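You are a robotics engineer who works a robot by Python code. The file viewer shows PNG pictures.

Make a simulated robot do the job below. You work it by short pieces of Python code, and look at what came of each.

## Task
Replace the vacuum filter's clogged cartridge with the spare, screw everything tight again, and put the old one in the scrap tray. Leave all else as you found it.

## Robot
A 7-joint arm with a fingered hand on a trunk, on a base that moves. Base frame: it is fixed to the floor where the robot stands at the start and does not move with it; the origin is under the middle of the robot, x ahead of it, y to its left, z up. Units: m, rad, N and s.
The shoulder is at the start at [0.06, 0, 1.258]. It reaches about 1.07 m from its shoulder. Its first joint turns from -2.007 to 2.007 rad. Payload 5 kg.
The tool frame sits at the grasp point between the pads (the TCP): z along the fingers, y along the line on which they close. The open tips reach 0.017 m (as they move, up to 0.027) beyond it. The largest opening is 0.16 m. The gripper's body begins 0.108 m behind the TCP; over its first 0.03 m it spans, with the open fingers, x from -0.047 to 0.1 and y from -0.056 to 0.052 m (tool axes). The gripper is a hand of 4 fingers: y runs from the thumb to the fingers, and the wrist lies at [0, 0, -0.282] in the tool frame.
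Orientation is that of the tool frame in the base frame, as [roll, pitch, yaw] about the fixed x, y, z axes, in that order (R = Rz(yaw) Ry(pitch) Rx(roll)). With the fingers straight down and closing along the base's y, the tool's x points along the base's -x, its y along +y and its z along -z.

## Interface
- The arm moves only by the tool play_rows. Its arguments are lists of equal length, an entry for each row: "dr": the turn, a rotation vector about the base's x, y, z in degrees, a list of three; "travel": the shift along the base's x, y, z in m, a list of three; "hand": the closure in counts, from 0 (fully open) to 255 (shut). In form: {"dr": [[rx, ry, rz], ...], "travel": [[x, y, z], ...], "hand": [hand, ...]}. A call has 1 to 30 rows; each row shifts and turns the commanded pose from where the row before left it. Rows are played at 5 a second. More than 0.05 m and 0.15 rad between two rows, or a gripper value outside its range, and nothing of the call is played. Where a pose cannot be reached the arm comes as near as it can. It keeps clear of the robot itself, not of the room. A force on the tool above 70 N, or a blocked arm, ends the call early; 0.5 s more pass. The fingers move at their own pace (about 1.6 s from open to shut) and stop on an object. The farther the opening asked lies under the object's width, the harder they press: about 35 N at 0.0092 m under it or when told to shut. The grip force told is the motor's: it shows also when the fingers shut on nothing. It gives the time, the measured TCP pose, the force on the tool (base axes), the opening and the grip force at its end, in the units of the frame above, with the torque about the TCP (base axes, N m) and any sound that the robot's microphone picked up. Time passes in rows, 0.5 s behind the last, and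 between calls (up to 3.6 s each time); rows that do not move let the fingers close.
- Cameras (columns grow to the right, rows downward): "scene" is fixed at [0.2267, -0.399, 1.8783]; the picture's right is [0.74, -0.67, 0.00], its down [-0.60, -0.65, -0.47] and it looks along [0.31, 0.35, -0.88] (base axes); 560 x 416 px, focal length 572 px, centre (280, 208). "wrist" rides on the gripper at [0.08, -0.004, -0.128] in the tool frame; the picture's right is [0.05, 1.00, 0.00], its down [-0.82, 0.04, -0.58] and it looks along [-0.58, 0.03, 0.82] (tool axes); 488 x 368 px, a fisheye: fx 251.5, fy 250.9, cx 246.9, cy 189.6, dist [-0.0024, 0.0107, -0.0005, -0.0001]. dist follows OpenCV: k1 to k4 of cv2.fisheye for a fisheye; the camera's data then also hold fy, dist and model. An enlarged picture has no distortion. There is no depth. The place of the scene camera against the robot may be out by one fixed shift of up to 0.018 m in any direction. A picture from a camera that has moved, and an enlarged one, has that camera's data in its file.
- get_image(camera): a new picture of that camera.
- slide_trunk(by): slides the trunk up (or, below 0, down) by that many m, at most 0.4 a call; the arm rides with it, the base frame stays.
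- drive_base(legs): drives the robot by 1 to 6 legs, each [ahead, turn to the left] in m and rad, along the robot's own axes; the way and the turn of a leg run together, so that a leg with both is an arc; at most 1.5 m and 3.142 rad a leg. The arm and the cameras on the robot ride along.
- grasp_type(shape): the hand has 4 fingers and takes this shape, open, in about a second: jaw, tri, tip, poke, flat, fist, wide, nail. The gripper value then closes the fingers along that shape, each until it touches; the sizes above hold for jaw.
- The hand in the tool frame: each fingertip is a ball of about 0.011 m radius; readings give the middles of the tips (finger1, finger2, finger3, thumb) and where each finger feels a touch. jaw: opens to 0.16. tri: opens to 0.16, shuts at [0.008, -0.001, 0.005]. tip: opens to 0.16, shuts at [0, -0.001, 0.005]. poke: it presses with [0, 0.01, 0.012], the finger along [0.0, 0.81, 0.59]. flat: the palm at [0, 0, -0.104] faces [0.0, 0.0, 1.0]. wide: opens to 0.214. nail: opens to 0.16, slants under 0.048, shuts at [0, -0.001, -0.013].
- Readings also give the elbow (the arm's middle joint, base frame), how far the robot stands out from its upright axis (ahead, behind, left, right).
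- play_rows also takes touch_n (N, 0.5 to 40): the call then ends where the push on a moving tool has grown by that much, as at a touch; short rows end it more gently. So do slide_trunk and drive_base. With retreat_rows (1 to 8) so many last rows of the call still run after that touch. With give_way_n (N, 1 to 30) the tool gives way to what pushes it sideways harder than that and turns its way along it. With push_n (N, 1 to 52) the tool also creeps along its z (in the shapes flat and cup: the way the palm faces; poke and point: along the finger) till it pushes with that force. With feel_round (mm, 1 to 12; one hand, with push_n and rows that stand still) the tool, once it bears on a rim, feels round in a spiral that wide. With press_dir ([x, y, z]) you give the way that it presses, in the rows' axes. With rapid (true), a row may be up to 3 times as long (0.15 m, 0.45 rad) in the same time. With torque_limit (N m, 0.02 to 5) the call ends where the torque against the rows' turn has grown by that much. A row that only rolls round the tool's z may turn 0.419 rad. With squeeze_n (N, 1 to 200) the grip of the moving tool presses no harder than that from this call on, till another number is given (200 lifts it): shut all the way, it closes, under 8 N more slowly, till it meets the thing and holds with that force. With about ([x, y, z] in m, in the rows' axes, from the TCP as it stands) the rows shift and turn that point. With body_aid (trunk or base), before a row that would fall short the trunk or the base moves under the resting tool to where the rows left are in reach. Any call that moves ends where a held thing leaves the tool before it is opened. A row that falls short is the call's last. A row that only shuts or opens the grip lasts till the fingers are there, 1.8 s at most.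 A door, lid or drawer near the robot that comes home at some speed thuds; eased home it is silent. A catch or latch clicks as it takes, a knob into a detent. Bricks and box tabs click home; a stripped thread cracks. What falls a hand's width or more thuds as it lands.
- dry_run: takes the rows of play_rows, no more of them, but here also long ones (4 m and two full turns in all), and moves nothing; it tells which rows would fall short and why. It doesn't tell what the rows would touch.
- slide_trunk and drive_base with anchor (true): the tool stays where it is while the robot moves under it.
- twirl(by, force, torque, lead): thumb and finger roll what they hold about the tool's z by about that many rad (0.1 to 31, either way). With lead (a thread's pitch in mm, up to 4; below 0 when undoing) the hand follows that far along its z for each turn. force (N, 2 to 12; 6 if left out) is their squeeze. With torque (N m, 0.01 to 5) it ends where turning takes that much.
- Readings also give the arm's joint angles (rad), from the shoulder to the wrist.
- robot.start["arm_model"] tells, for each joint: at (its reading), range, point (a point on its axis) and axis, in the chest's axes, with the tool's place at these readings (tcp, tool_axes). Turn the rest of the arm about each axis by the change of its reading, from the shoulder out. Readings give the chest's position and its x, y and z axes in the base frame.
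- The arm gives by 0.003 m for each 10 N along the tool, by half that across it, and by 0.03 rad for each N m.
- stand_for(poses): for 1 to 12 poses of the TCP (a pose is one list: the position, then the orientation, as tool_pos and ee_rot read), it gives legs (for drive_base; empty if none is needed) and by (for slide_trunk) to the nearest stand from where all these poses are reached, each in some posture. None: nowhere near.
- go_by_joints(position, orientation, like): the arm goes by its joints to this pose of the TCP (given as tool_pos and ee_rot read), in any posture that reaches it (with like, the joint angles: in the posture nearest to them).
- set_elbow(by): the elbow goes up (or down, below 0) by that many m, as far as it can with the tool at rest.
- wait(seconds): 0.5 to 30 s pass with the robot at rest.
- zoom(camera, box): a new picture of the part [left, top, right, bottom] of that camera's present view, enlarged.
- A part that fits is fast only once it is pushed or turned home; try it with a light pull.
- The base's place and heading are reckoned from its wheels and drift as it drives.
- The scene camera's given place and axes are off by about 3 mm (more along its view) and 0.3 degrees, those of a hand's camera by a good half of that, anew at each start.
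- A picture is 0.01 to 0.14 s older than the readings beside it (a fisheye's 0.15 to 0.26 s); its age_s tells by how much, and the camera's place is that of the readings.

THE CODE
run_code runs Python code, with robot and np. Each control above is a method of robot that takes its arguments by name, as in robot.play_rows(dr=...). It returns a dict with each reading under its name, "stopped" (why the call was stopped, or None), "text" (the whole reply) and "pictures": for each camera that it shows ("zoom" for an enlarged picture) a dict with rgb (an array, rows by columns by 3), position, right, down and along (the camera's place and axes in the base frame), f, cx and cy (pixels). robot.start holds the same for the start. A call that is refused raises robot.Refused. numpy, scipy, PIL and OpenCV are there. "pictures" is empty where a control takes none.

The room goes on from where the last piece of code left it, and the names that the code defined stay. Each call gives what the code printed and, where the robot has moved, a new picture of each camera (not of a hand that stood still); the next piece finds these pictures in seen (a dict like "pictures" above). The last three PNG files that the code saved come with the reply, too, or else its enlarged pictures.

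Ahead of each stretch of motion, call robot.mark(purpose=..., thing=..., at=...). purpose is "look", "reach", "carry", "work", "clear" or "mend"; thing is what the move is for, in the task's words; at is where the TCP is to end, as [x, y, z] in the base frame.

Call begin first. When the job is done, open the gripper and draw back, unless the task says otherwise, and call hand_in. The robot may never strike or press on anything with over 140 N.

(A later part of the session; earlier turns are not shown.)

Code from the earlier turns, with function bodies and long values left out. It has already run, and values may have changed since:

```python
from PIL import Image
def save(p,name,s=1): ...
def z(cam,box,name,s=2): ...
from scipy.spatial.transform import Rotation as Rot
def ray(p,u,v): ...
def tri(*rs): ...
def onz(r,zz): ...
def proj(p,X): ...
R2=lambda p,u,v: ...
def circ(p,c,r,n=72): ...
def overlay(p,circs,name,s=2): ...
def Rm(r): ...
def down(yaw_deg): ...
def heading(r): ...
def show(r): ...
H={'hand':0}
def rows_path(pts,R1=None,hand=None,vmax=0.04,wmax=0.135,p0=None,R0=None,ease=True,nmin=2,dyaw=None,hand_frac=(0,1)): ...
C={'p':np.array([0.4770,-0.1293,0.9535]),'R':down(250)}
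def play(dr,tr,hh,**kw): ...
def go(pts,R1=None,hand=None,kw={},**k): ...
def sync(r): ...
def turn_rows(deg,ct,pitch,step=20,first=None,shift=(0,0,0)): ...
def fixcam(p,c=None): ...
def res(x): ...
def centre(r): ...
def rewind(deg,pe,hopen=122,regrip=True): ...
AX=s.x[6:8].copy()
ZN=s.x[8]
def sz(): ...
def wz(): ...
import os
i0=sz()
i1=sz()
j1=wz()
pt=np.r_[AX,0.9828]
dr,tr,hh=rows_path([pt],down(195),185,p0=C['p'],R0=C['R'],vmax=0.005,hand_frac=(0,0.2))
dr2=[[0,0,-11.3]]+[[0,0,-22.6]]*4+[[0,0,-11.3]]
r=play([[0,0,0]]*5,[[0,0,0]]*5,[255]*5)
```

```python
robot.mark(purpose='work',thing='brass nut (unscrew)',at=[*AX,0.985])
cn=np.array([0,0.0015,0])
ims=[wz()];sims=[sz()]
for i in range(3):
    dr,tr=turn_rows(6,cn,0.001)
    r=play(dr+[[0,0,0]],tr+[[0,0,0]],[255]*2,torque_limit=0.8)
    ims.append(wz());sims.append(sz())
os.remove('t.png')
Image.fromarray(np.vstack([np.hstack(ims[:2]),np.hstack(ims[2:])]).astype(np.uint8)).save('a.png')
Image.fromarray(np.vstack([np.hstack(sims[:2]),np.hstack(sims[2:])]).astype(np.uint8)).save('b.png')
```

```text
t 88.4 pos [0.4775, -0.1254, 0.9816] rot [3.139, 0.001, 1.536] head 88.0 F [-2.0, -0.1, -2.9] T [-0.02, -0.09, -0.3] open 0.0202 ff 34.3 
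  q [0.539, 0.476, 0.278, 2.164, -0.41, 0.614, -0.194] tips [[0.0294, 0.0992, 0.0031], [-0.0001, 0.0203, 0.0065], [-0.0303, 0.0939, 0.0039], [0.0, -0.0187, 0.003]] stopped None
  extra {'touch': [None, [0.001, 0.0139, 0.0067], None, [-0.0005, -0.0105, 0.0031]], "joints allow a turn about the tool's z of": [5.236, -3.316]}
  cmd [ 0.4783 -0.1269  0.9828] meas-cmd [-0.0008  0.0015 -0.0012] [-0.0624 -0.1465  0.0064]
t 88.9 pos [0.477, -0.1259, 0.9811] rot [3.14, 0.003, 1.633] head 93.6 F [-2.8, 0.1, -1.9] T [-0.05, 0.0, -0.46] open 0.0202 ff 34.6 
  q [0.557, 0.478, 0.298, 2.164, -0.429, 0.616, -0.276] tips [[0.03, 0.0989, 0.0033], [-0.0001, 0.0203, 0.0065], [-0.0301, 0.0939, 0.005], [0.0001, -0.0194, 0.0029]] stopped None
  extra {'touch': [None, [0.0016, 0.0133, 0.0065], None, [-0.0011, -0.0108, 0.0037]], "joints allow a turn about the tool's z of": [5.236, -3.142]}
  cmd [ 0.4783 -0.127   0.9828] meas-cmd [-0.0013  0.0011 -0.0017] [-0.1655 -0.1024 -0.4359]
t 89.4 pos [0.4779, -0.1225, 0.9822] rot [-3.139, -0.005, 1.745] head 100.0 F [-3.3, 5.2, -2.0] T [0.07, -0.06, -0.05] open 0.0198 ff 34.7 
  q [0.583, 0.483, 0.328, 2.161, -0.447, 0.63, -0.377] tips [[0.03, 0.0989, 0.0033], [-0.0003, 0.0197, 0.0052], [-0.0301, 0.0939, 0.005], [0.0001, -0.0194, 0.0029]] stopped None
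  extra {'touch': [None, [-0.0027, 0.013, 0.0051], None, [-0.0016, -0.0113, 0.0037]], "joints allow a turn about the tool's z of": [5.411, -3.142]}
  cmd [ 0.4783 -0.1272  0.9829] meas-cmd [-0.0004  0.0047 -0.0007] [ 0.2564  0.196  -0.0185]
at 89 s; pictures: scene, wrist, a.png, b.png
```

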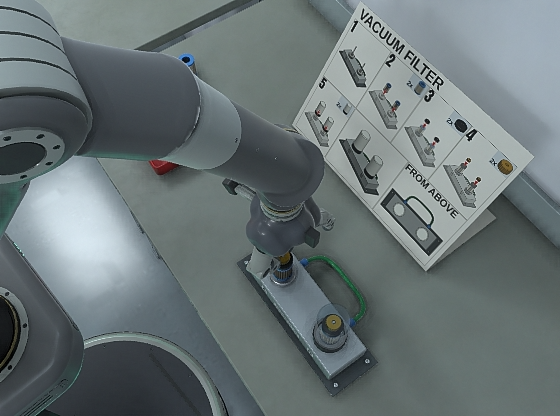

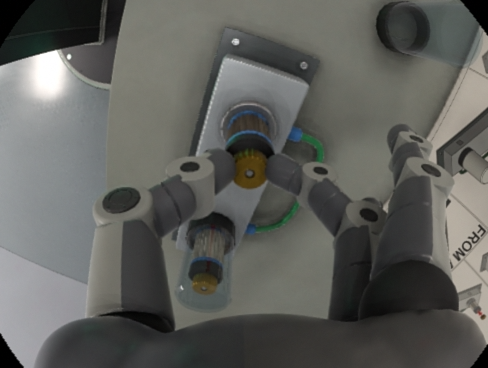

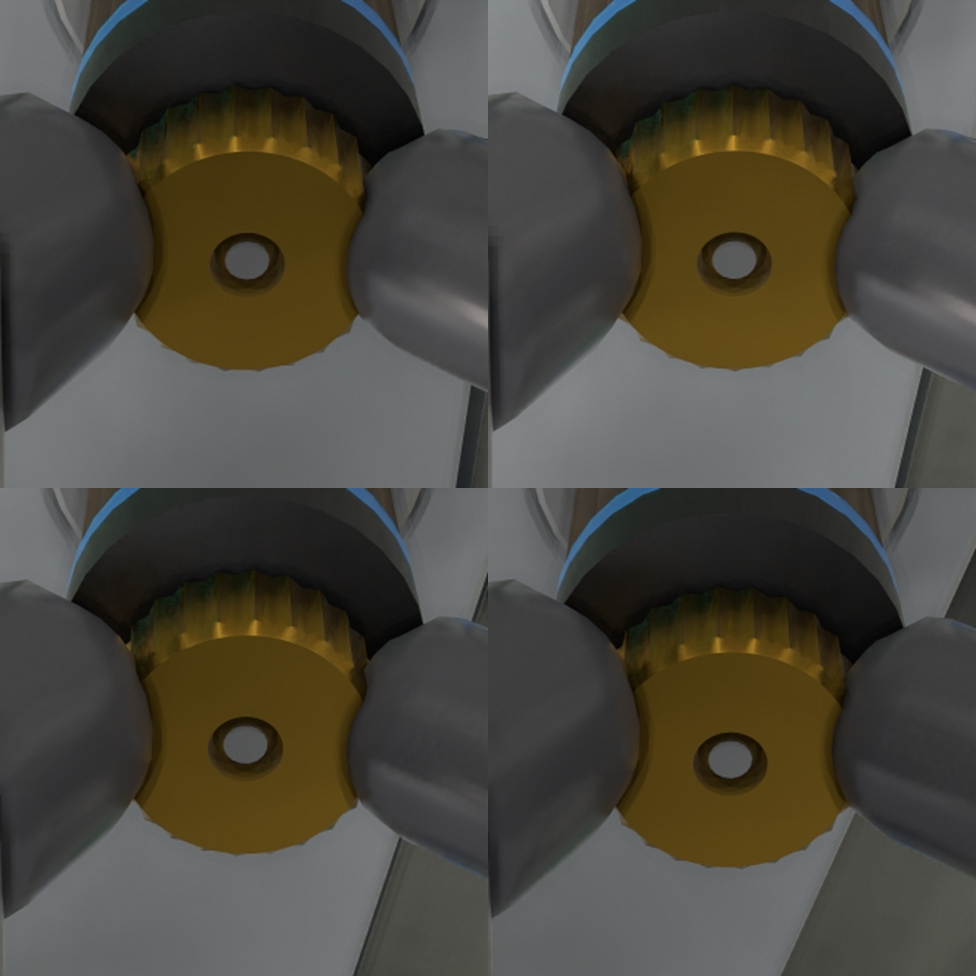

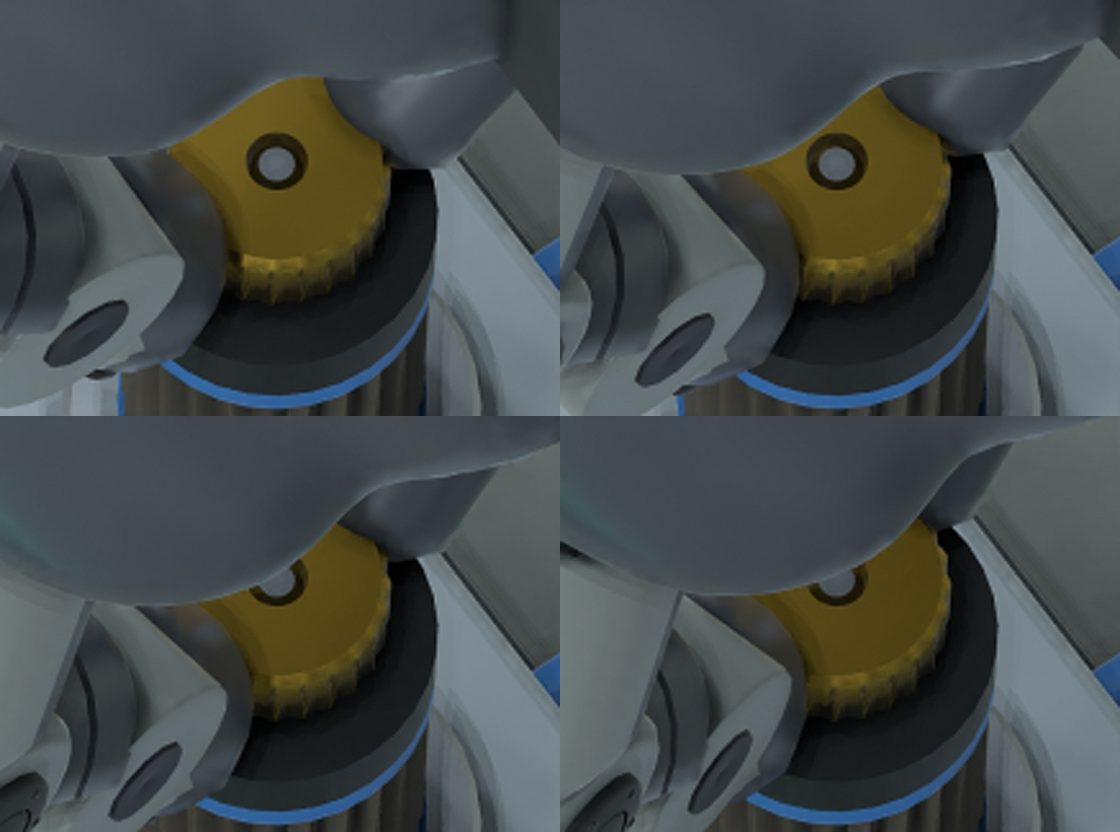

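```python
strips=[np.asarray(s_)[235:315,230:400] for s_ in [i1]+sims]
im=Image.fromarray(np.vstack(strips).astype(np.uint8)).resize((170*3,400*3),Image.BICUBIC)
a=np.clip(np.array(im).astype(float)*2.0,0,255).astype(np.uint8)
for x in (135,216,292,370): a[:,x]=(255,0,0)
Image.fromarray(a).save('a.png')
```

```text
at 89 s; pictures: a.png
```

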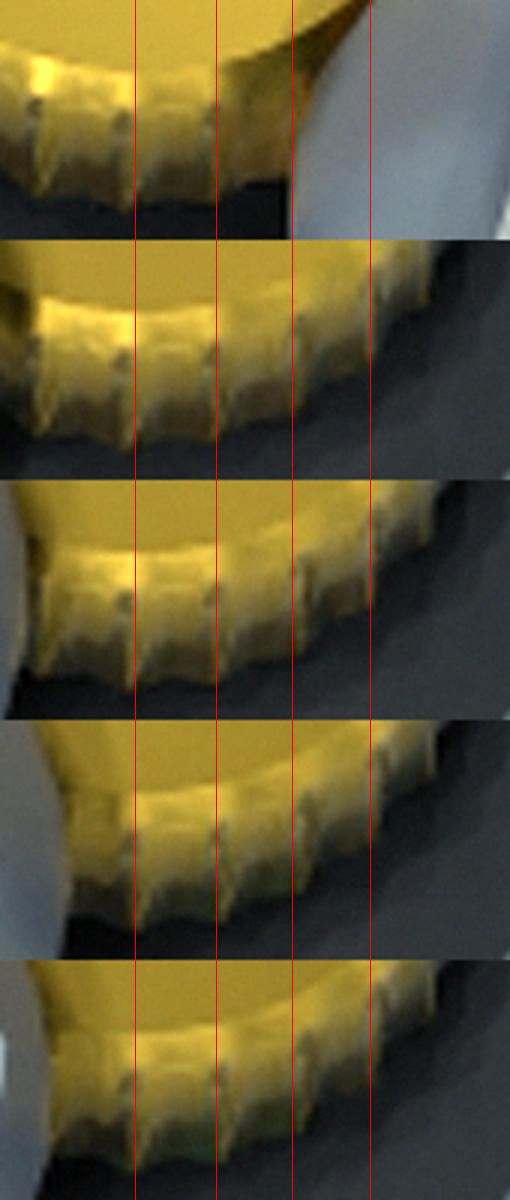

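```python
robot.mark(purpose='mend',thing='brass nut (take it with three fingers)',at=[*AX,0.982])
r=robot.grasp_type(shape='tri');show(r);H['hand']=0
Rn=down(82)
pt=np.r_[AX,0.9825]-Rn.apply([0.008,0,0])
dr,tr,hh=rows_path([pt],Rn,170,p0=C['p'],R0=C['R'],nmin=4)
r=play(dr+[[0,0,0]],tr+[[0,0,0]],[170]*(len(dr)+1))
pn7=z('wrist',[170,90,330,250],'a.png')
```

```text
t 90.3 pos [0.4788, -0.1264, 0.9833] rot [-3.139, -0.005, 1.747] head 100.1 F [0.2, -0.4, 0.5] T [0.0, 0.02, 0.01] open 0.1591 ff 0.0 
  q [0.586, 0.482, 0.33, 2.155, -0.449, 0.637, -0.387] tips [[0.0296, 0.0907, 0.006], [-0.0014, 0.0797, 0.0095], [-0.0302, 0.1198, -0.0111], [-0.0003, -0.0878, 0.007]] stopped None
t 92.5 pos [0.4767, -0.1347, 0.9808] rot [-3.138, -0.004, 1.433] head 82.1 F [0.5, -0.2, -0.7] T [0.02, 0.0, 0.02] open 0.0533 ff 0.0 
  q [0.536, 0.478, 0.251, 2.154, -0.377, 0.623, -0.145] tips [[0.0298, 0.0345, 0.0058], [-0.0006, 0.0346, 0.0064], [-0.0292, 0.1212, -0.012], [-0.0001, -0.0396, 0.0036]] stopped None
  extra {"joints allow a turn about the tool's z of": [5.061, -3.316]}
  cmd [ 0.4772 -0.1346  0.9825] meas-cmd [-0.0005 -0.0001 -0.0017] [0.2554 0.1722 0.1053]
at 93 s; pictures: scene, wrist, a.png
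```

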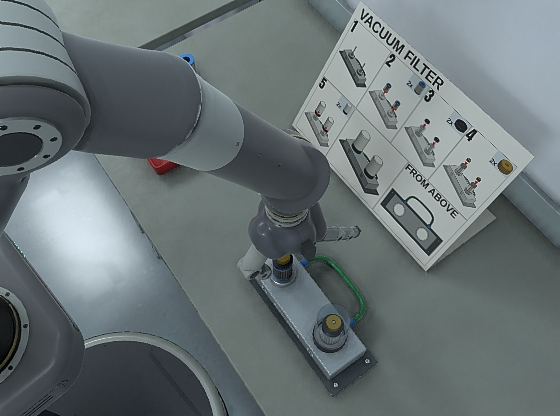

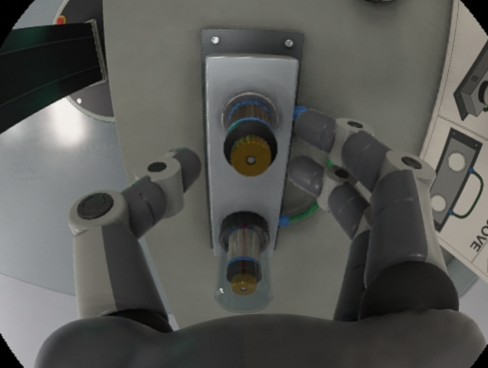

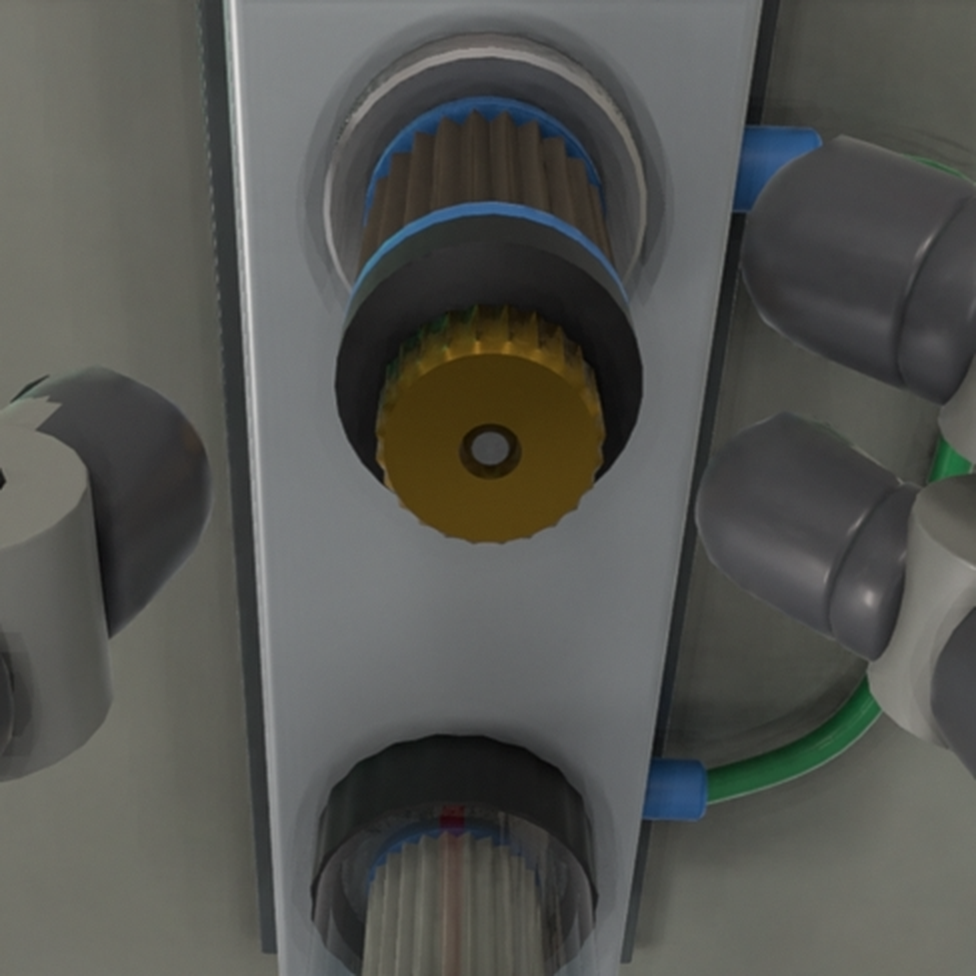

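```python
X=onz(R2(fixcam(pn7),490,451),ZN);print(X,Rm(r).inv().apply(X-np.array(r['tool_pos'])))
now=Rm(r).inv().apply(X-np.array(r['tool_pos']))
d=C['R'].apply([now[0]-0.0135,now[1]-0.0015,0]);d[2]=0.001;print(d)
r=play([[0,0,0]]*7,[d*0.5,d*0.5]+[[0,0,0]]*5,[180,195]+[255]*5)
pn8=z('wrist',[190,100,310,220],'a.png')
```

```text
[ 0.4784 -0.1274  0.976 ] [0.0074 0.0007 0.0049]
[-0.0016 -0.0059  0.001 ]
t 95.5 pos [0.4759, -0.1395, 0.98] rot [-3.14, -0.004, 1.433] head 82.1 F [0.5, 0.2, -0.1] T [-0.02, -0.05, -0.02] open 0.0102 ff 24.9 
  q [0.548, 0.476, 0.251, 2.157, -0.375, 0.62, -0.157] tips [[0.0305, 0.0093, 0.0053], [0.0004, 0.0183, 0.0059], [-0.0298, 0.1061, 0.0006], [0.0009, -0.0149, 0.0035]] stopped None
  extra {'mean force': [0.77, 0.07, 0.43], 'touch': [[0.023, 0.0072, 0.0048], [0.004, 0.0124, 0.0072], None, [0.006, -0.0067, 0.0028]], "joints allow a turn about the tool's z of": [5.061, -3.316]}
  cmd [ 0.4756 -0.1405  0.9835] meas-cmd [ 0.0003  0.001  -0.0035] [0.2396 0.0587 0.105 ]
at 96 s; pictures: scene, wrist, a.png
```

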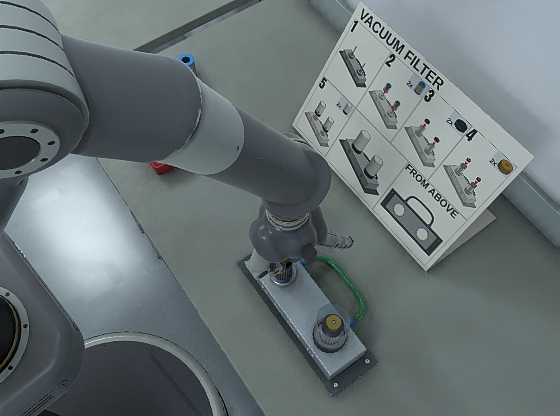

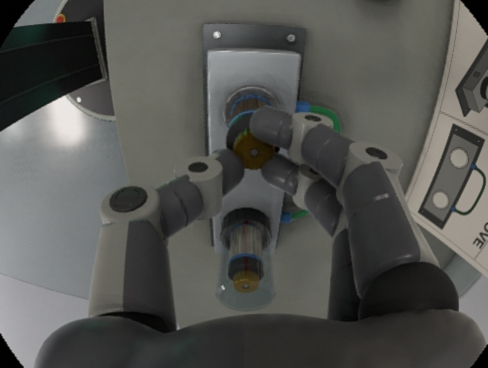

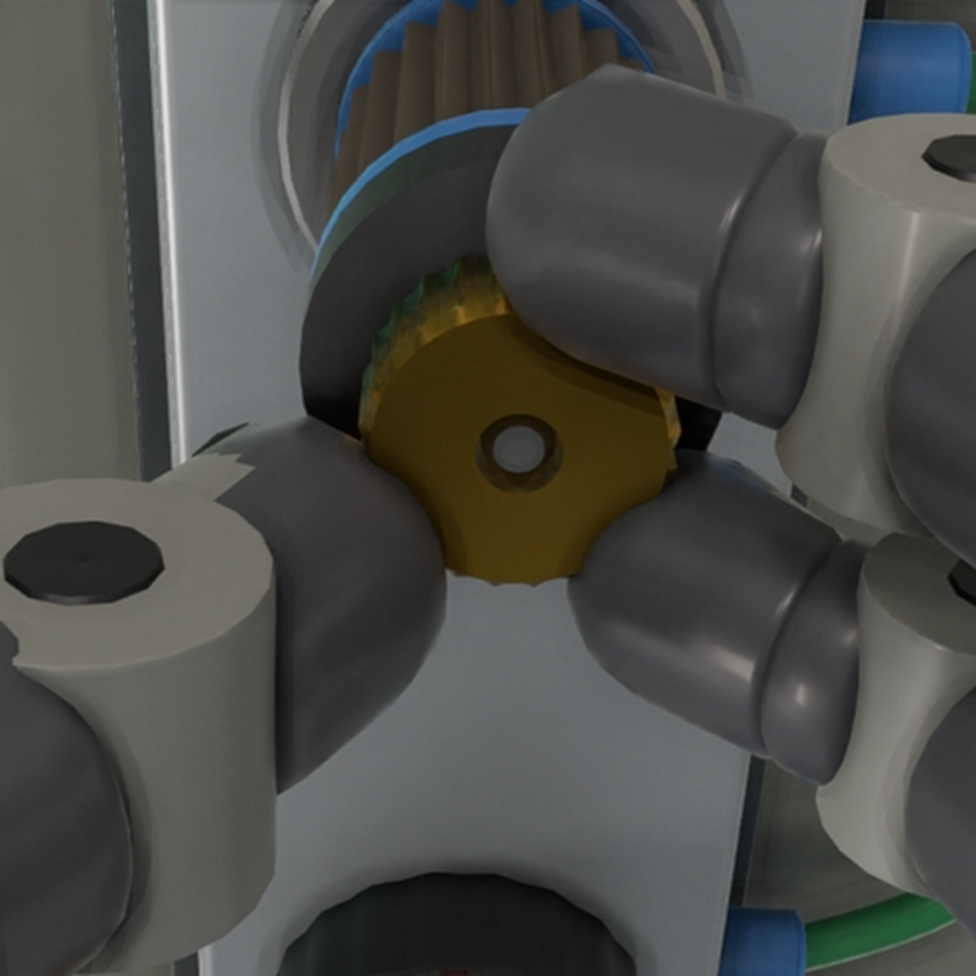

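```python
robot.mark(purpose='work',thing='brass nut (unscrew)',at=[*AX,0.985])
cn=np.array([0.0125,0.003,0])
def wz2(): return z('wrist',[220,118,290,188],'t.png',1)['rgb']
ims=[wz2()];sims=[sz()]
for i in range(2):
    dr,tr=turn_rows(8,cn,0.001)
    r=play(([[0,0,0]] if i==0 else [])+dr+[[0,0,0]],([[0,0,0]] if i==0 else [])+tr+[[0,0,0]],[255]*(3 if i==0 else 2),torque_limit=1.2)
    ims.append(wz2());sims.append(sz())
os.remove('t.png')
Image.fromarray(np.hstack(ims).astype(np.uint8)).save('a.png')
Image.fromarray(np.hstack(sims).astype(np.uint8)).save('b.png')
```

```text
t 96.6 pos [0.4762, -0.1392, 0.9819] rot [-3.135, 0.001, 1.567] head 89.8 F [-0.9, -1.4, -0.4] T [-0.01, 0.0, -0.23] open 0.0095 ff 34.9 
  q [0.562, 0.482, 0.272, 2.149, -0.414, 0.632, -0.26] tips [[0.0297, 0.0114, 0.0058], [0.0005, 0.0173, 0.0058], [-0.0301, 0.1064, -0.0011], [0.0009, -0.0149, 0.0035]] stopped None
  extra {'touch': [[0.0242, 0.0075, 0.0062], [0.0052, 0.0124, 0.0059], None, [0.0049, -0.0062, 0.0036]], "joints allow a turn about the tool's z of": [5.236, -3.142]}
  cmd [ 0.4773 -0.1411  0.9835] meas-cmd [-0.0011  0.0019 -0.0016] [-0.0566  0.3778 -0.2177]
t 97.4 pos [0.4799, -0.1416, 0.9811] rot [-3.141, -0.003, 1.708] head 97.9 F [0.8, -2.1, 1.1] T [0.0, 0.08, -0.25] open 0.0095 ff 35.1 
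  q [0.599, 0.489, 0.309, 2.145, -0.436, 0.632, -0.387] tips [[0.0295, 0.0119, 0.0056], [0.0005, 0.0152, 0.0068], [-0.0298, 0.1082, -0.0005], [0.0009, -0.0149, 0.0035]] stopped None
  extra {'touch': [[0.0237, 0.0081, 0.0053], [0.0057, 0.0112, 0.0065], None, [0.0057, -0.0067, 0.0037]], "joints allow a turn about the tool's z of": [5.411, -3.142]}
  cmd [ 0.4791 -0.1414  0.9835] meas-cmd [ 0.0008 -0.0002 -0.0024] [ 0.1656  0.0573 -0.1388]
at 97 s; pictures: scene, wrist, a.png, b.png
```

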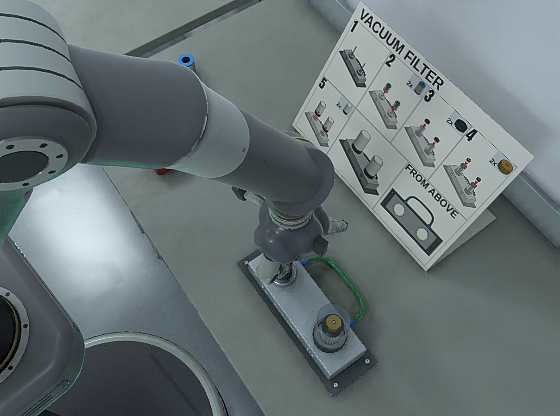

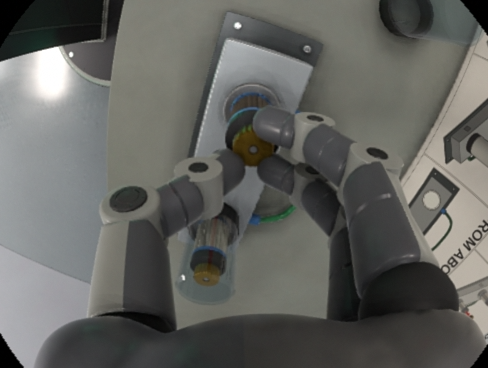

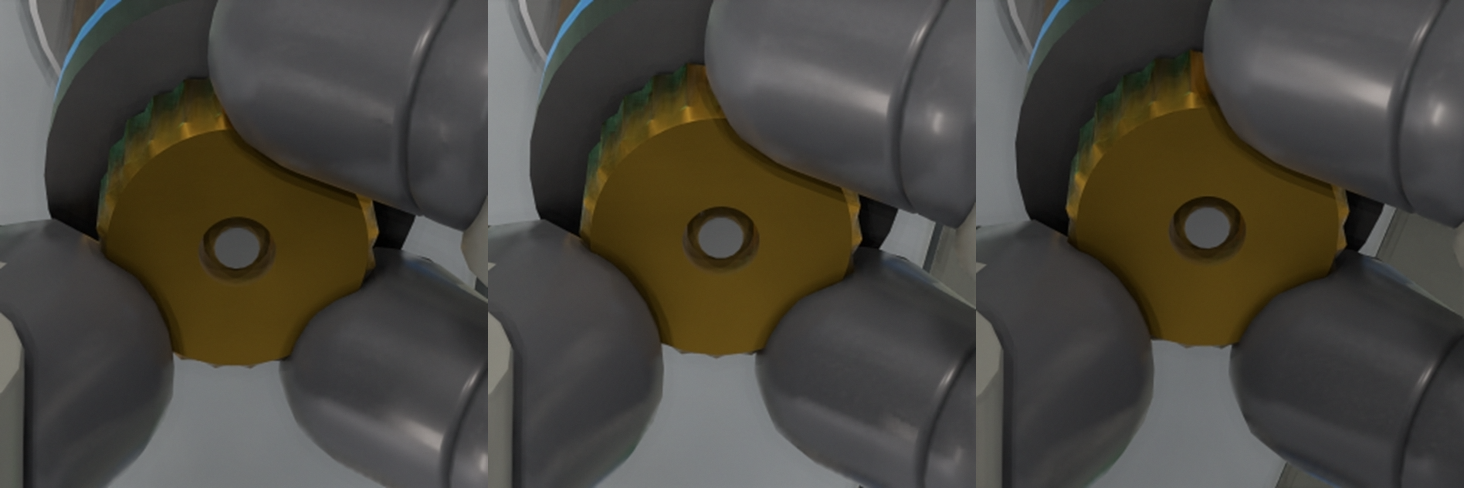

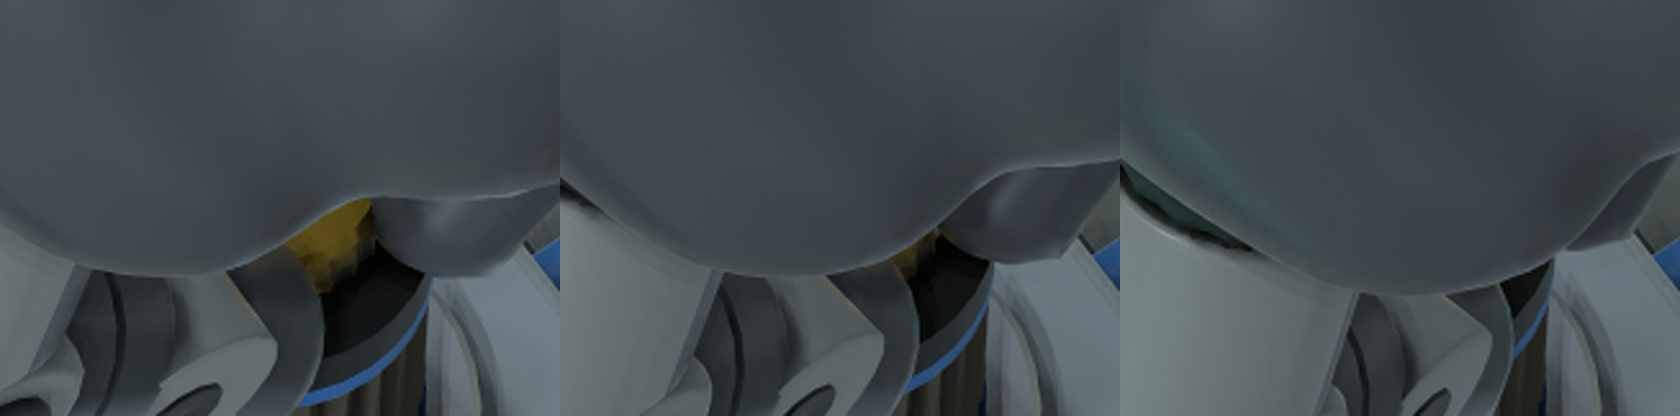

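```python
cn=np.array([0.0135,0.003,0])
ims=[wz2()]
for i in range(2):
    dr,tr=turn_rows(8,cn,0.001,shift=C['R'].apply([0.0007,0,0]))
    r=play(dr+[[0,0,0]],tr+[[0,0,0]],[255]*2,torque_limit=1.2)
    ims.append(wz2())
    if r['stopped']: break
os.remove('t.png')
Image.fromarray(np.hstack(ims).astype(np.uint8)).save('a.png')
```

```text
t 98.0 pos [0.4841, -0.1411, 0.9851] rot [3.14, 0.006, 1.848] head 105.9 F [2.5, -7.0, 7.0] T [-0.28, 0.02, -0.09] open 0.0076 ff 35.4 
  q [0.62, 0.489, 0.337, 2.136, -0.469, 0.646, -0.503] tips [[0.0298, 0.0122, 0.0066], [0.0002, 0.0112, 0.004], [-0.0298, 0.1082, -0.0005], [-0.0003, -0.0068, -0.0016]] stopped None
  extra {'touch': [[0.0254, 0.0085, 0.0071], [0.005, 0.0076, 0.0074], None, [0.0045, -0.005, 0.0099]], "joints allow a turn about the tool's z of": [5.585, -2.967]}
  cmd [ 0.4809 -0.1407  0.9836] meas-cmd [ 0.0032 -0.0004  0.0015] [-0.3055 -0.1822 -0.1171]
t 98.6 pos [0.4859, -0.1424, 0.9854] rot [-3.136, 0.006, 1.985] head 113.7 F [5.0, -8.9, 7.6] T [-0.23, 0.09, -0.3] open 0.0073 ff 35.6 
  q [0.648, 0.499, 0.38, 2.128, -0.525, 0.665, -0.595] tips [[0.0295, 0.0147, 0.0074], [-0.0006, 0.0092, 0.0038], [-0.0298, 0.1082, -0.0005], [0.0006, -0.0062, 0.0008]] stopped None
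  extra {'touch': [[0.0262, 0.0084, 0.0076], [0.0046, 0.0062, 0.0102], None, [0.0043, -0.0044, 0.0104]], "joints allow a turn about the tool's z of": [5.585, -2.793]}
  cmd [ 0.4826 -0.1398  0.9836] meas-cmd [ 0.0033 -0.0026  0.0018] [-0.444   0.1539 -0.2688]
at 99 s; pictures: scene, wrist, a.png
```

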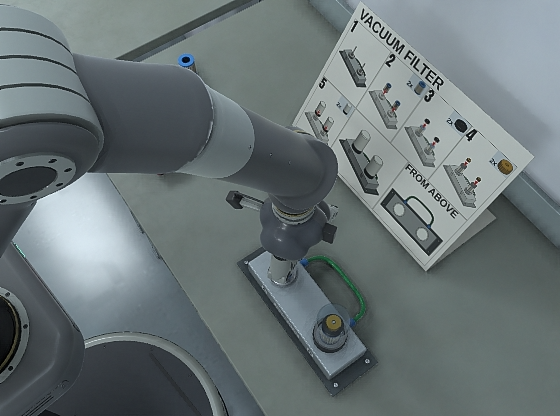

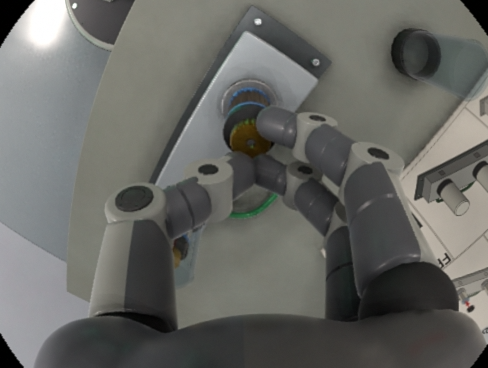

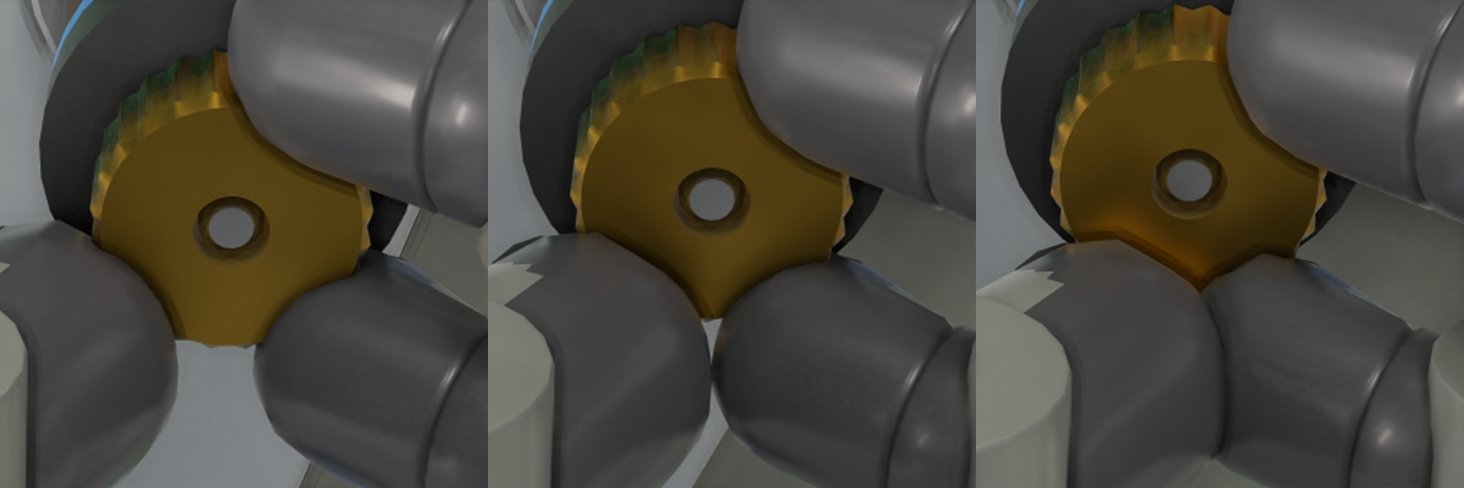

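```python
robot.mark(purpose='mend',thing='brass nut (pinch low on its side)',at=[*AX,0.979])
r=robot.grasp_type(shape='tip');show(r);H['hand']=0
Rn=down(82)*Rot.from_euler('x',-5.3,degrees=True)
cn=np.array([0,0,0.0047])
pt=np.r_[AX,0.9742]-Rn.apply(cn)
print(pt,Rn.apply([0,0.02,0.0062])+pt,Rn.apply([0,-0.02,0.0032])+pt)
dr,tr,hh=rows_path([pt+[0,0,0.009],pt],Rn,195,p0=C['p'],R0=C['R'],nmin=6)
r=play(dr+[[0,0,0]],tr+[[0,0,0]],[195]*(len(dr)+1))
pn9=z('wrist',[190,110,310,230],'a.png')
```

```text
t 99.5 pos [0.4826, -0.1378, 0.9815] rot [-3.139, 0.0, 1.994] head 114.2 F [-0.2, 0.5, 0.1] T [0.0, -0.05, 0.02] open 0.1595 ff 0.1 
  q [0.654, 0.506, 0.386, 2.133, -0.52, 0.656, -0.602] tips [[0.0307, 0.116, -0.0075], [0.0001, 0.0867, 0.0083], [-0.0302, 0.12, -0.011], [0.0001, -0.0843, 0.0082]] stopped None
[ 0.4779 -0.1267  0.9789] [ 0.4982 -0.1295  0.9746] [ 0.4584 -0.1239  0.9738]
t 101.4 pos [0.4788, -0.1264, 0.9781] rot [3.049, -0.002, 1.436] head 82.3 F [-0.4, -0.6, 0.0] T [0.04, -0.03, 0.01] open 0.0578 ff 0.0 
  q [0.529, 0.447, 0.25, 2.239, -0.353, 0.447, -0.07] tips [[0.0287, 0.1248, -0.0154], [-0.0002, 0.033, 0.0063], [-0.0302, 0.119, -0.0095], [0.0002, -0.048, 0.0045]] stopped None
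  extra {"joints allow a turn about the tool's z of": [4.712, -3.491]}
  cmd [ 0.4779 -0.1267  0.9789] meas-cmd [ 0.0009  0.0003 -0.0008] [ 0.1128 -0.0208  0.2767]
at 102 s; pictures: scene, wrist, a.png
```

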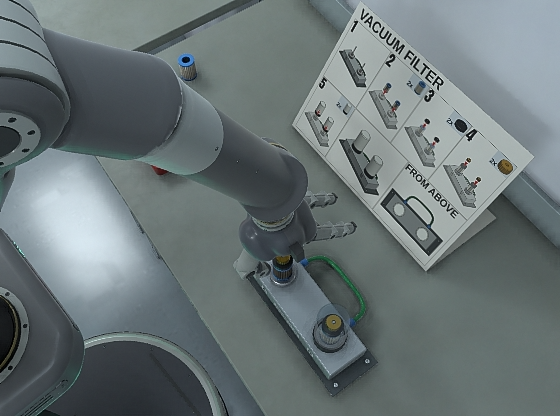

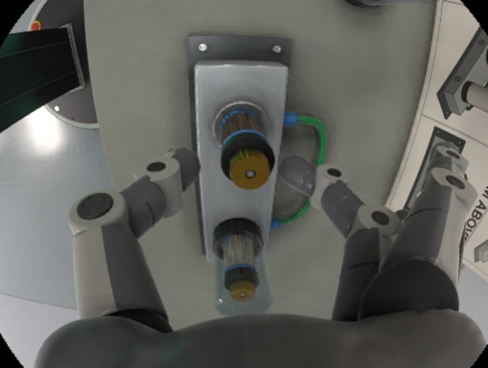

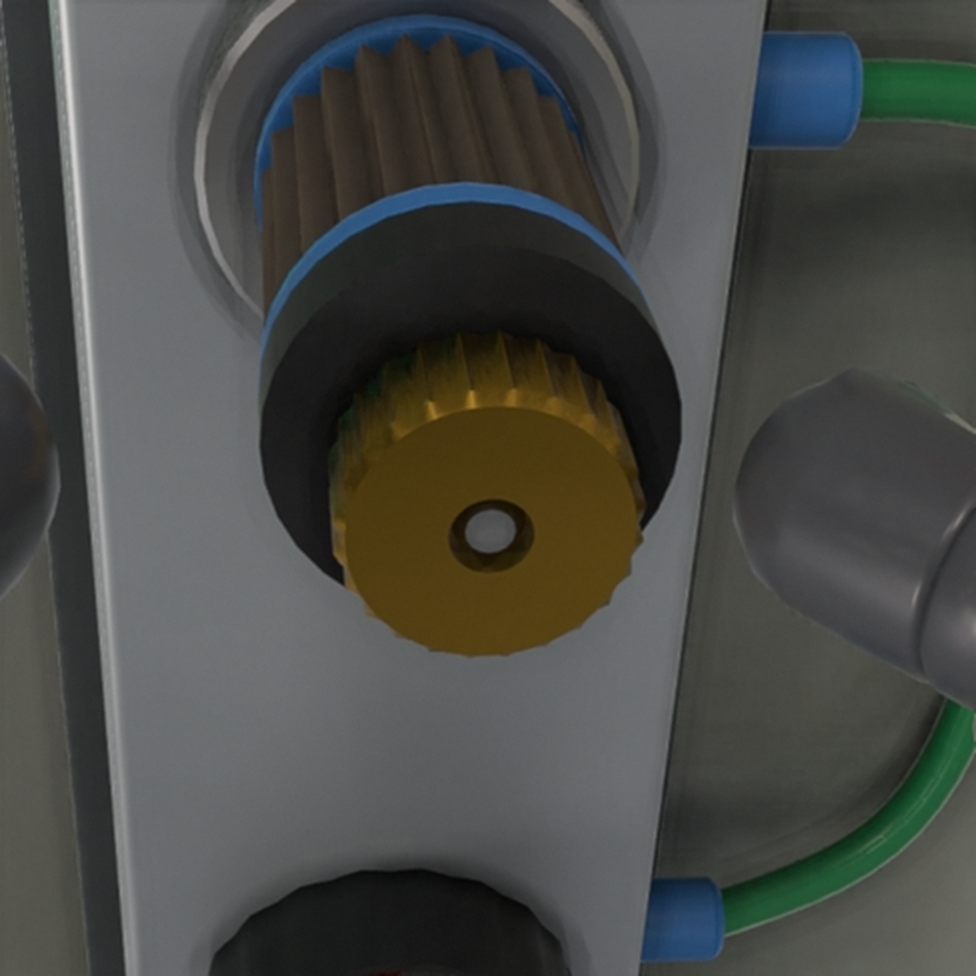

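```python
def intool(p,u,v,zz,r):
    X=onz(R2(fixcam(p),u,v),zz);return X,Rm(r).inv().apply(X-np.array(r['tool_pos']))
print(intool(pn9,491,536,ZN,r))
T=lambda v: np.array(r['tool_pos'])+Rm(r).apply(v)
for v in ([0,0.0225,0.0063],[0,0.0115,0.0063],[0,-0.0115,0.0035]): print(v,proj(fixcam(pn9),T(v))*2)
s0=sz();os.remove('t.png')
Image.fromarray(np.hstack([i1,s0]).astype(np.uint8)).save('a.png')
```

```text
(array([ 0.4788, -0.1275,  0.976 ]), array([-0.0011, -0.0001,  0.0021]))
[0, 0.0225, 0.0063] [773.5422 510.2493]
[0, 0.0115, 0.0063] [636.2323 503.7439]
[0, -0.0115, 0.0035] [345.3467 508.2747]
at 102 s; pictures: a.png
```

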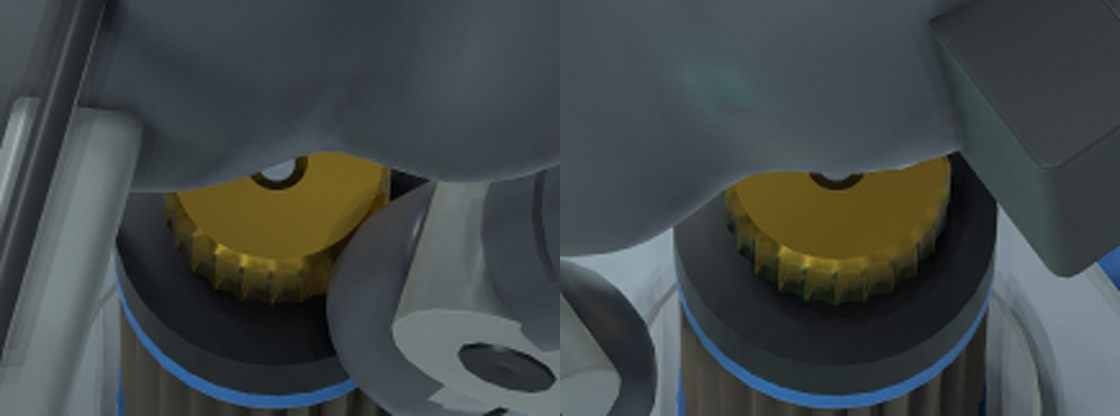

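```python
d=C['R'].apply([-0.0012,0,0]);d[2]=0
r=play([[0,0,0]]*6,[d]+[[0,0,0]]*5,[200]+[255]*5)
robot.mark(purpose='work',thing='brass nut (unscrew)',at=[*AX,0.982])
ims=[wz()];sims=[sz()]
cn=np.array([0,0.0005,0.0047])
if r['finger_force']>30:
    for a in (8.5,4):
        dr,tr=turn_rows(a,cn,0.001)
        r=play(dr+[[0,0,0]],tr+[[0,0,0]],[255]*2,torque_limit=1.2)
        ims.append(wz());sims.append(sz())
os.remove('t.png')
Image.fromarray(np.hstack(ims).astype(np.uint8)).save('a.png')
Image.fromarray(np.hstack(sims).astype(np.uint8)).save('b.png')
```

```text
t 104.8 pos [0.4779, -0.1274, 0.9771] rot [3.052, 0.0, 1.439] head 82.4 F [0.8, -0.8, 2.6] T [0.04, 0.1, -0.04] open 0.0225 ff 11.9 
  q [0.532, 0.447, 0.25, 2.238, -0.353, 0.452, -0.075] tips [[0.0304, 0.1182, -0.0084], [-0.0005, 0.0208, 0.0064], [-0.0298, 0.1142, -0.007], [0.0002, -0.0211, 0.0031]] stopped None
  extra {'mean force': [0.83, -0.11, 2.0], 'touch': [None, [0.0006, 0.013, 0.0048], None, [-0.0006, -0.0147, 0.0107]], "joints allow a turn about the tool's z of": [4.712, -3.491]}
  cmd [ 0.4777 -0.1278  0.9789] meas-cmd [ 0.0002  0.0004 -0.0018] [0.0226 0.1652 0.4486]
at 105 s; pictures: scene, wrist, a.png, b.png
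```

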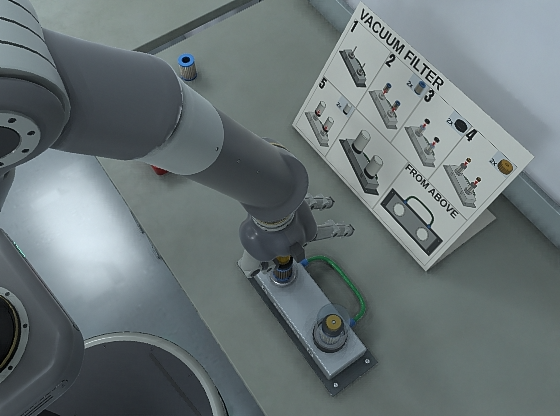

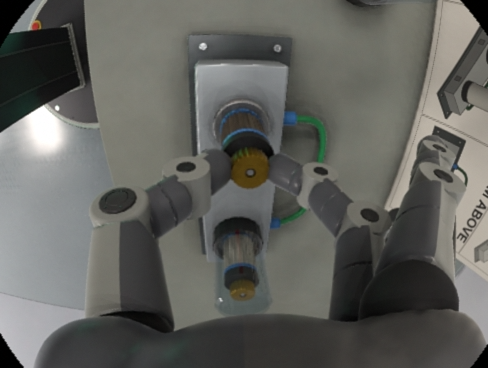

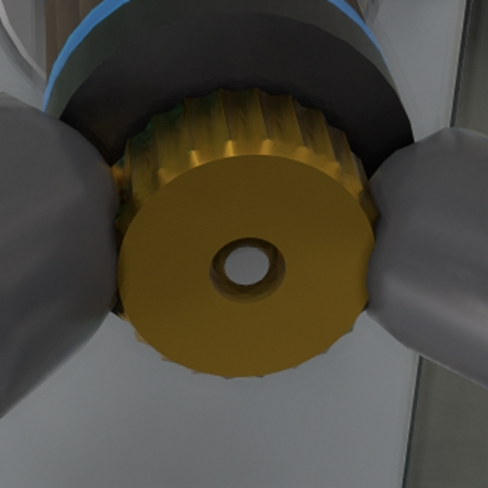

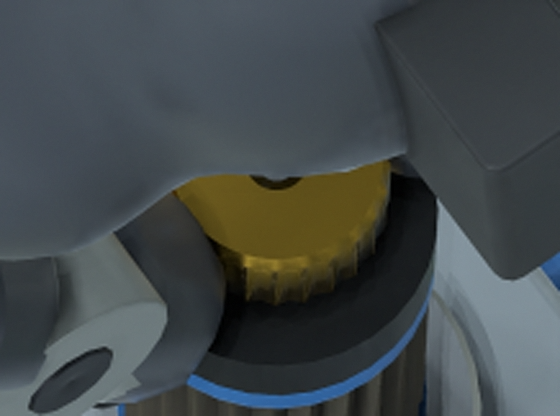

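```python
r=play([[0,0,0]]*3,[[0,0,0],[0,0,0.0025],[0,0,0]],[255]*3,squeeze_n=2)
```

```text
t 105.9 pos [0.4776, -0.127, 0.9789] rot [3.05, 0.0, 1.439] head 82.4 F [2.4, 0.0, -0.5] T [0.02, 0.08, 0.0] open 0.0206 ff 2.5 
  q [0.534, 0.442, 0.251, 2.241, -0.351, 0.452, -0.077] tips [[0.0296, 0.1088, -0.0019], [-0.0003, 0.0218, 0.0065], [-0.0302, 0.0987, 0.0022], [0.0002, -0.0211, 0.0031]] stopped None
  extra {'touch': [None, [-0.0003, 0.0138, 0.0066], None, [0.0002, -0.0146, 0.0091]], "joints allow a turn about the tool's z of": [4.712, -3.491]}
  cmd [ 0.4777 -0.1278  0.9814] meas-cmd [-0.0001  0.0008 -0.0025] [0.0071 0.0516 0.4486]
at 106 s; pictures: scene, wrist
```

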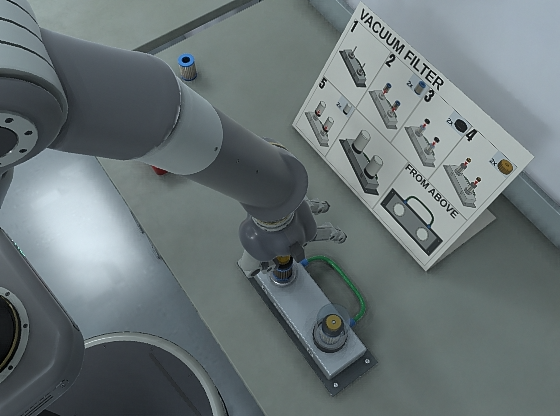

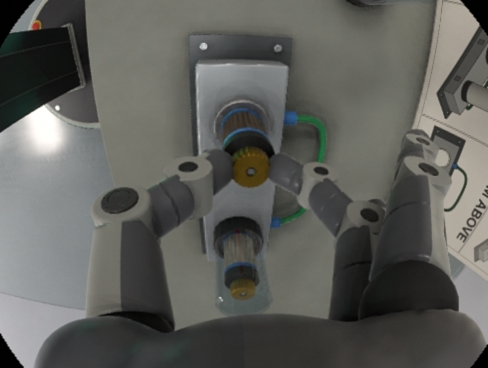

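```python
r=play([[0,0,0]]*2,[[0,0,0.0014],[0,0,0]],[255]*2)
```

```text
t 106.8 pos [0.4789, -0.1272, 0.9797] rot [3.05, 0.0, 1.439] head 82.4 F [1.5, -0.4, -1.3] T [0.0, -0.02, 0.02] open 0.022 ff 2.2 
  q [0.536, 0.438, 0.253, 2.239, -0.349, 0.456, -0.08] tips [[0.0304, 0.114, -0.007], [0.0003, 0.023, 0.0059], [-0.0305, 0.1137, -0.0056], [0.0002, -0.0224, 0.0037]] stopped None
  extra {'touch': [None, [-0.0001, 0.0134, 0.0058], None, [0.0003, -0.0117, 0.0045]], "joints allow a turn about the tool's z of": [4.712, -3.491]}
  cmd [ 0.4777 -0.1278  0.9828] meas-cmd [ 0.0012  0.0006 -0.0031] [0.0071 0.0516 0.4486]
at 107 s; pictures: scene, wrist
```

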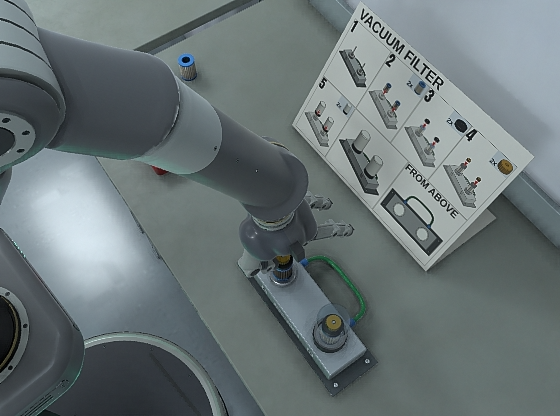

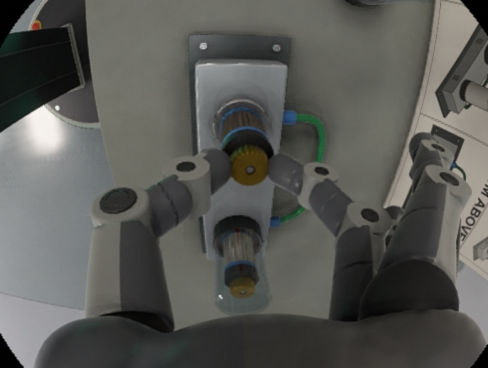

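```python
r=play([[0,0,0]]*5,[[0,0,0]]*4+[[0,0,-0.001]],[255]*5,squeeze_n=200)
if r['finger_force']<33: r=play([[0,0,0]]*2,[[0,0,0]]*2,[255]*2)
ims=[wz()];sims=[sz()]
cn=np.array([0,0.0008,0.0047])
if r['finger_force']>30:
    for a in (8.5,4):
        dr,tr=turn_rows(a,cn,0.001)
        r=play(dr+[[0,0,0]],tr+[[0,0,0]],[255]*2,torque_limit=1.2)
        ims.append(wz());sims.append(sz())
os.remove('t.png')
Image.fromarray(np.hstack(ims).astype(np.uint8)).save('a.png')
Image.fromarray(np.hstack(sims).astype(np.uint8)).save('b.png')
```

```text
t 108.1 pos [0.4773, -0.127, 0.9804] rot [3.048, 0.0, 1.438] head 82.4 F [1.4, -1.7, -0.9] T [0.0, -0.01, 0.04] open 0.0198 ff 34.5 
  q [0.534, 0.44, 0.251, 2.241, -0.351, 0.452, -0.077] tips [[0.0295, 0.0966, 0.0041], [-0.0002, 0.0199, 0.0055], [-0.03, 0.0955, 0.0043], [-0.0002, -0.0185, 0.003]] stopped None
  extra {'touch': [None, [0.0005, 0.0125, 0.0047], None, [0.0006, -0.0097, 0.002]], "joints allow a turn about the tool's z of": [4.712, -3.491]}
  cmd [ 0.4777 -0.1278  0.9818] meas-cmd [-0.0004  0.0008 -0.0014] [-0.0085 -0.0619  0.3913]
t 108.8 pos [0.4772, -0.1275, 0.9804] rot [3.049, -0.001, 1.568] head 89.8 F [2.2, -2.4, -0.4] T [0.01, -0.04, -0.31] open 0.0197 ff 35.3 
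  q [0.585, 0.445, 0.297, 2.239, -0.372, 0.457, -0.202] tips [[0.0301, 0.0965, 0.0039], [-0.0002, 0.0199, 0.0055], [-0.03, 0.0955, 0.0043], [-0.0002, -0.0185, 0.003]] stopped None
  extra {'touch': [None, [0.0011, 0.0133, 0.005], None, [-0.0016, -0.0096, 0.0035]], "joints allow a turn about the tool's z of": [4.887, -3.316]}
  cmd [ 0.4777 -0.128   0.9818] meas-cmd [-0.0005  0.0005 -0.0014] [ 0.0573 -0.005  -0.6602]
t 109.3 pos [0.4769, -0.1271, 0.9796] rot [3.045, -0.001, 1.636] head 93.7 F [2.1, -0.2, 0.6] T [0.02, 0.01, -0.44] open 0.0198 ff 35.5 
  q [0.611, 0.45, 0.321, 2.238, -0.38, 0.461, -0.269] tips [[0.0301, 0.0965, 0.0039], [-0.0002, 0.0199, 0.0055], [-0.03, 0.0955, 0.0043], [-0.0002, -0.0185, 0.003]] stopped None
  extra {'touch': [None, [0.0009, 0.0146, 0.0045], None, [-0.0012, -0.0115, 0.0034]], "joints allow a turn about the tool's z of": [5.236, -3.316]}
  cmd [ 0.4777 -0.1281  0.9818] meas-cmd [-0.0008  0.001  -0.0022] [ 0.074  -0.2296 -0.7642]
at 109 s; pictures: scene, wrist, a.png, b.png
```

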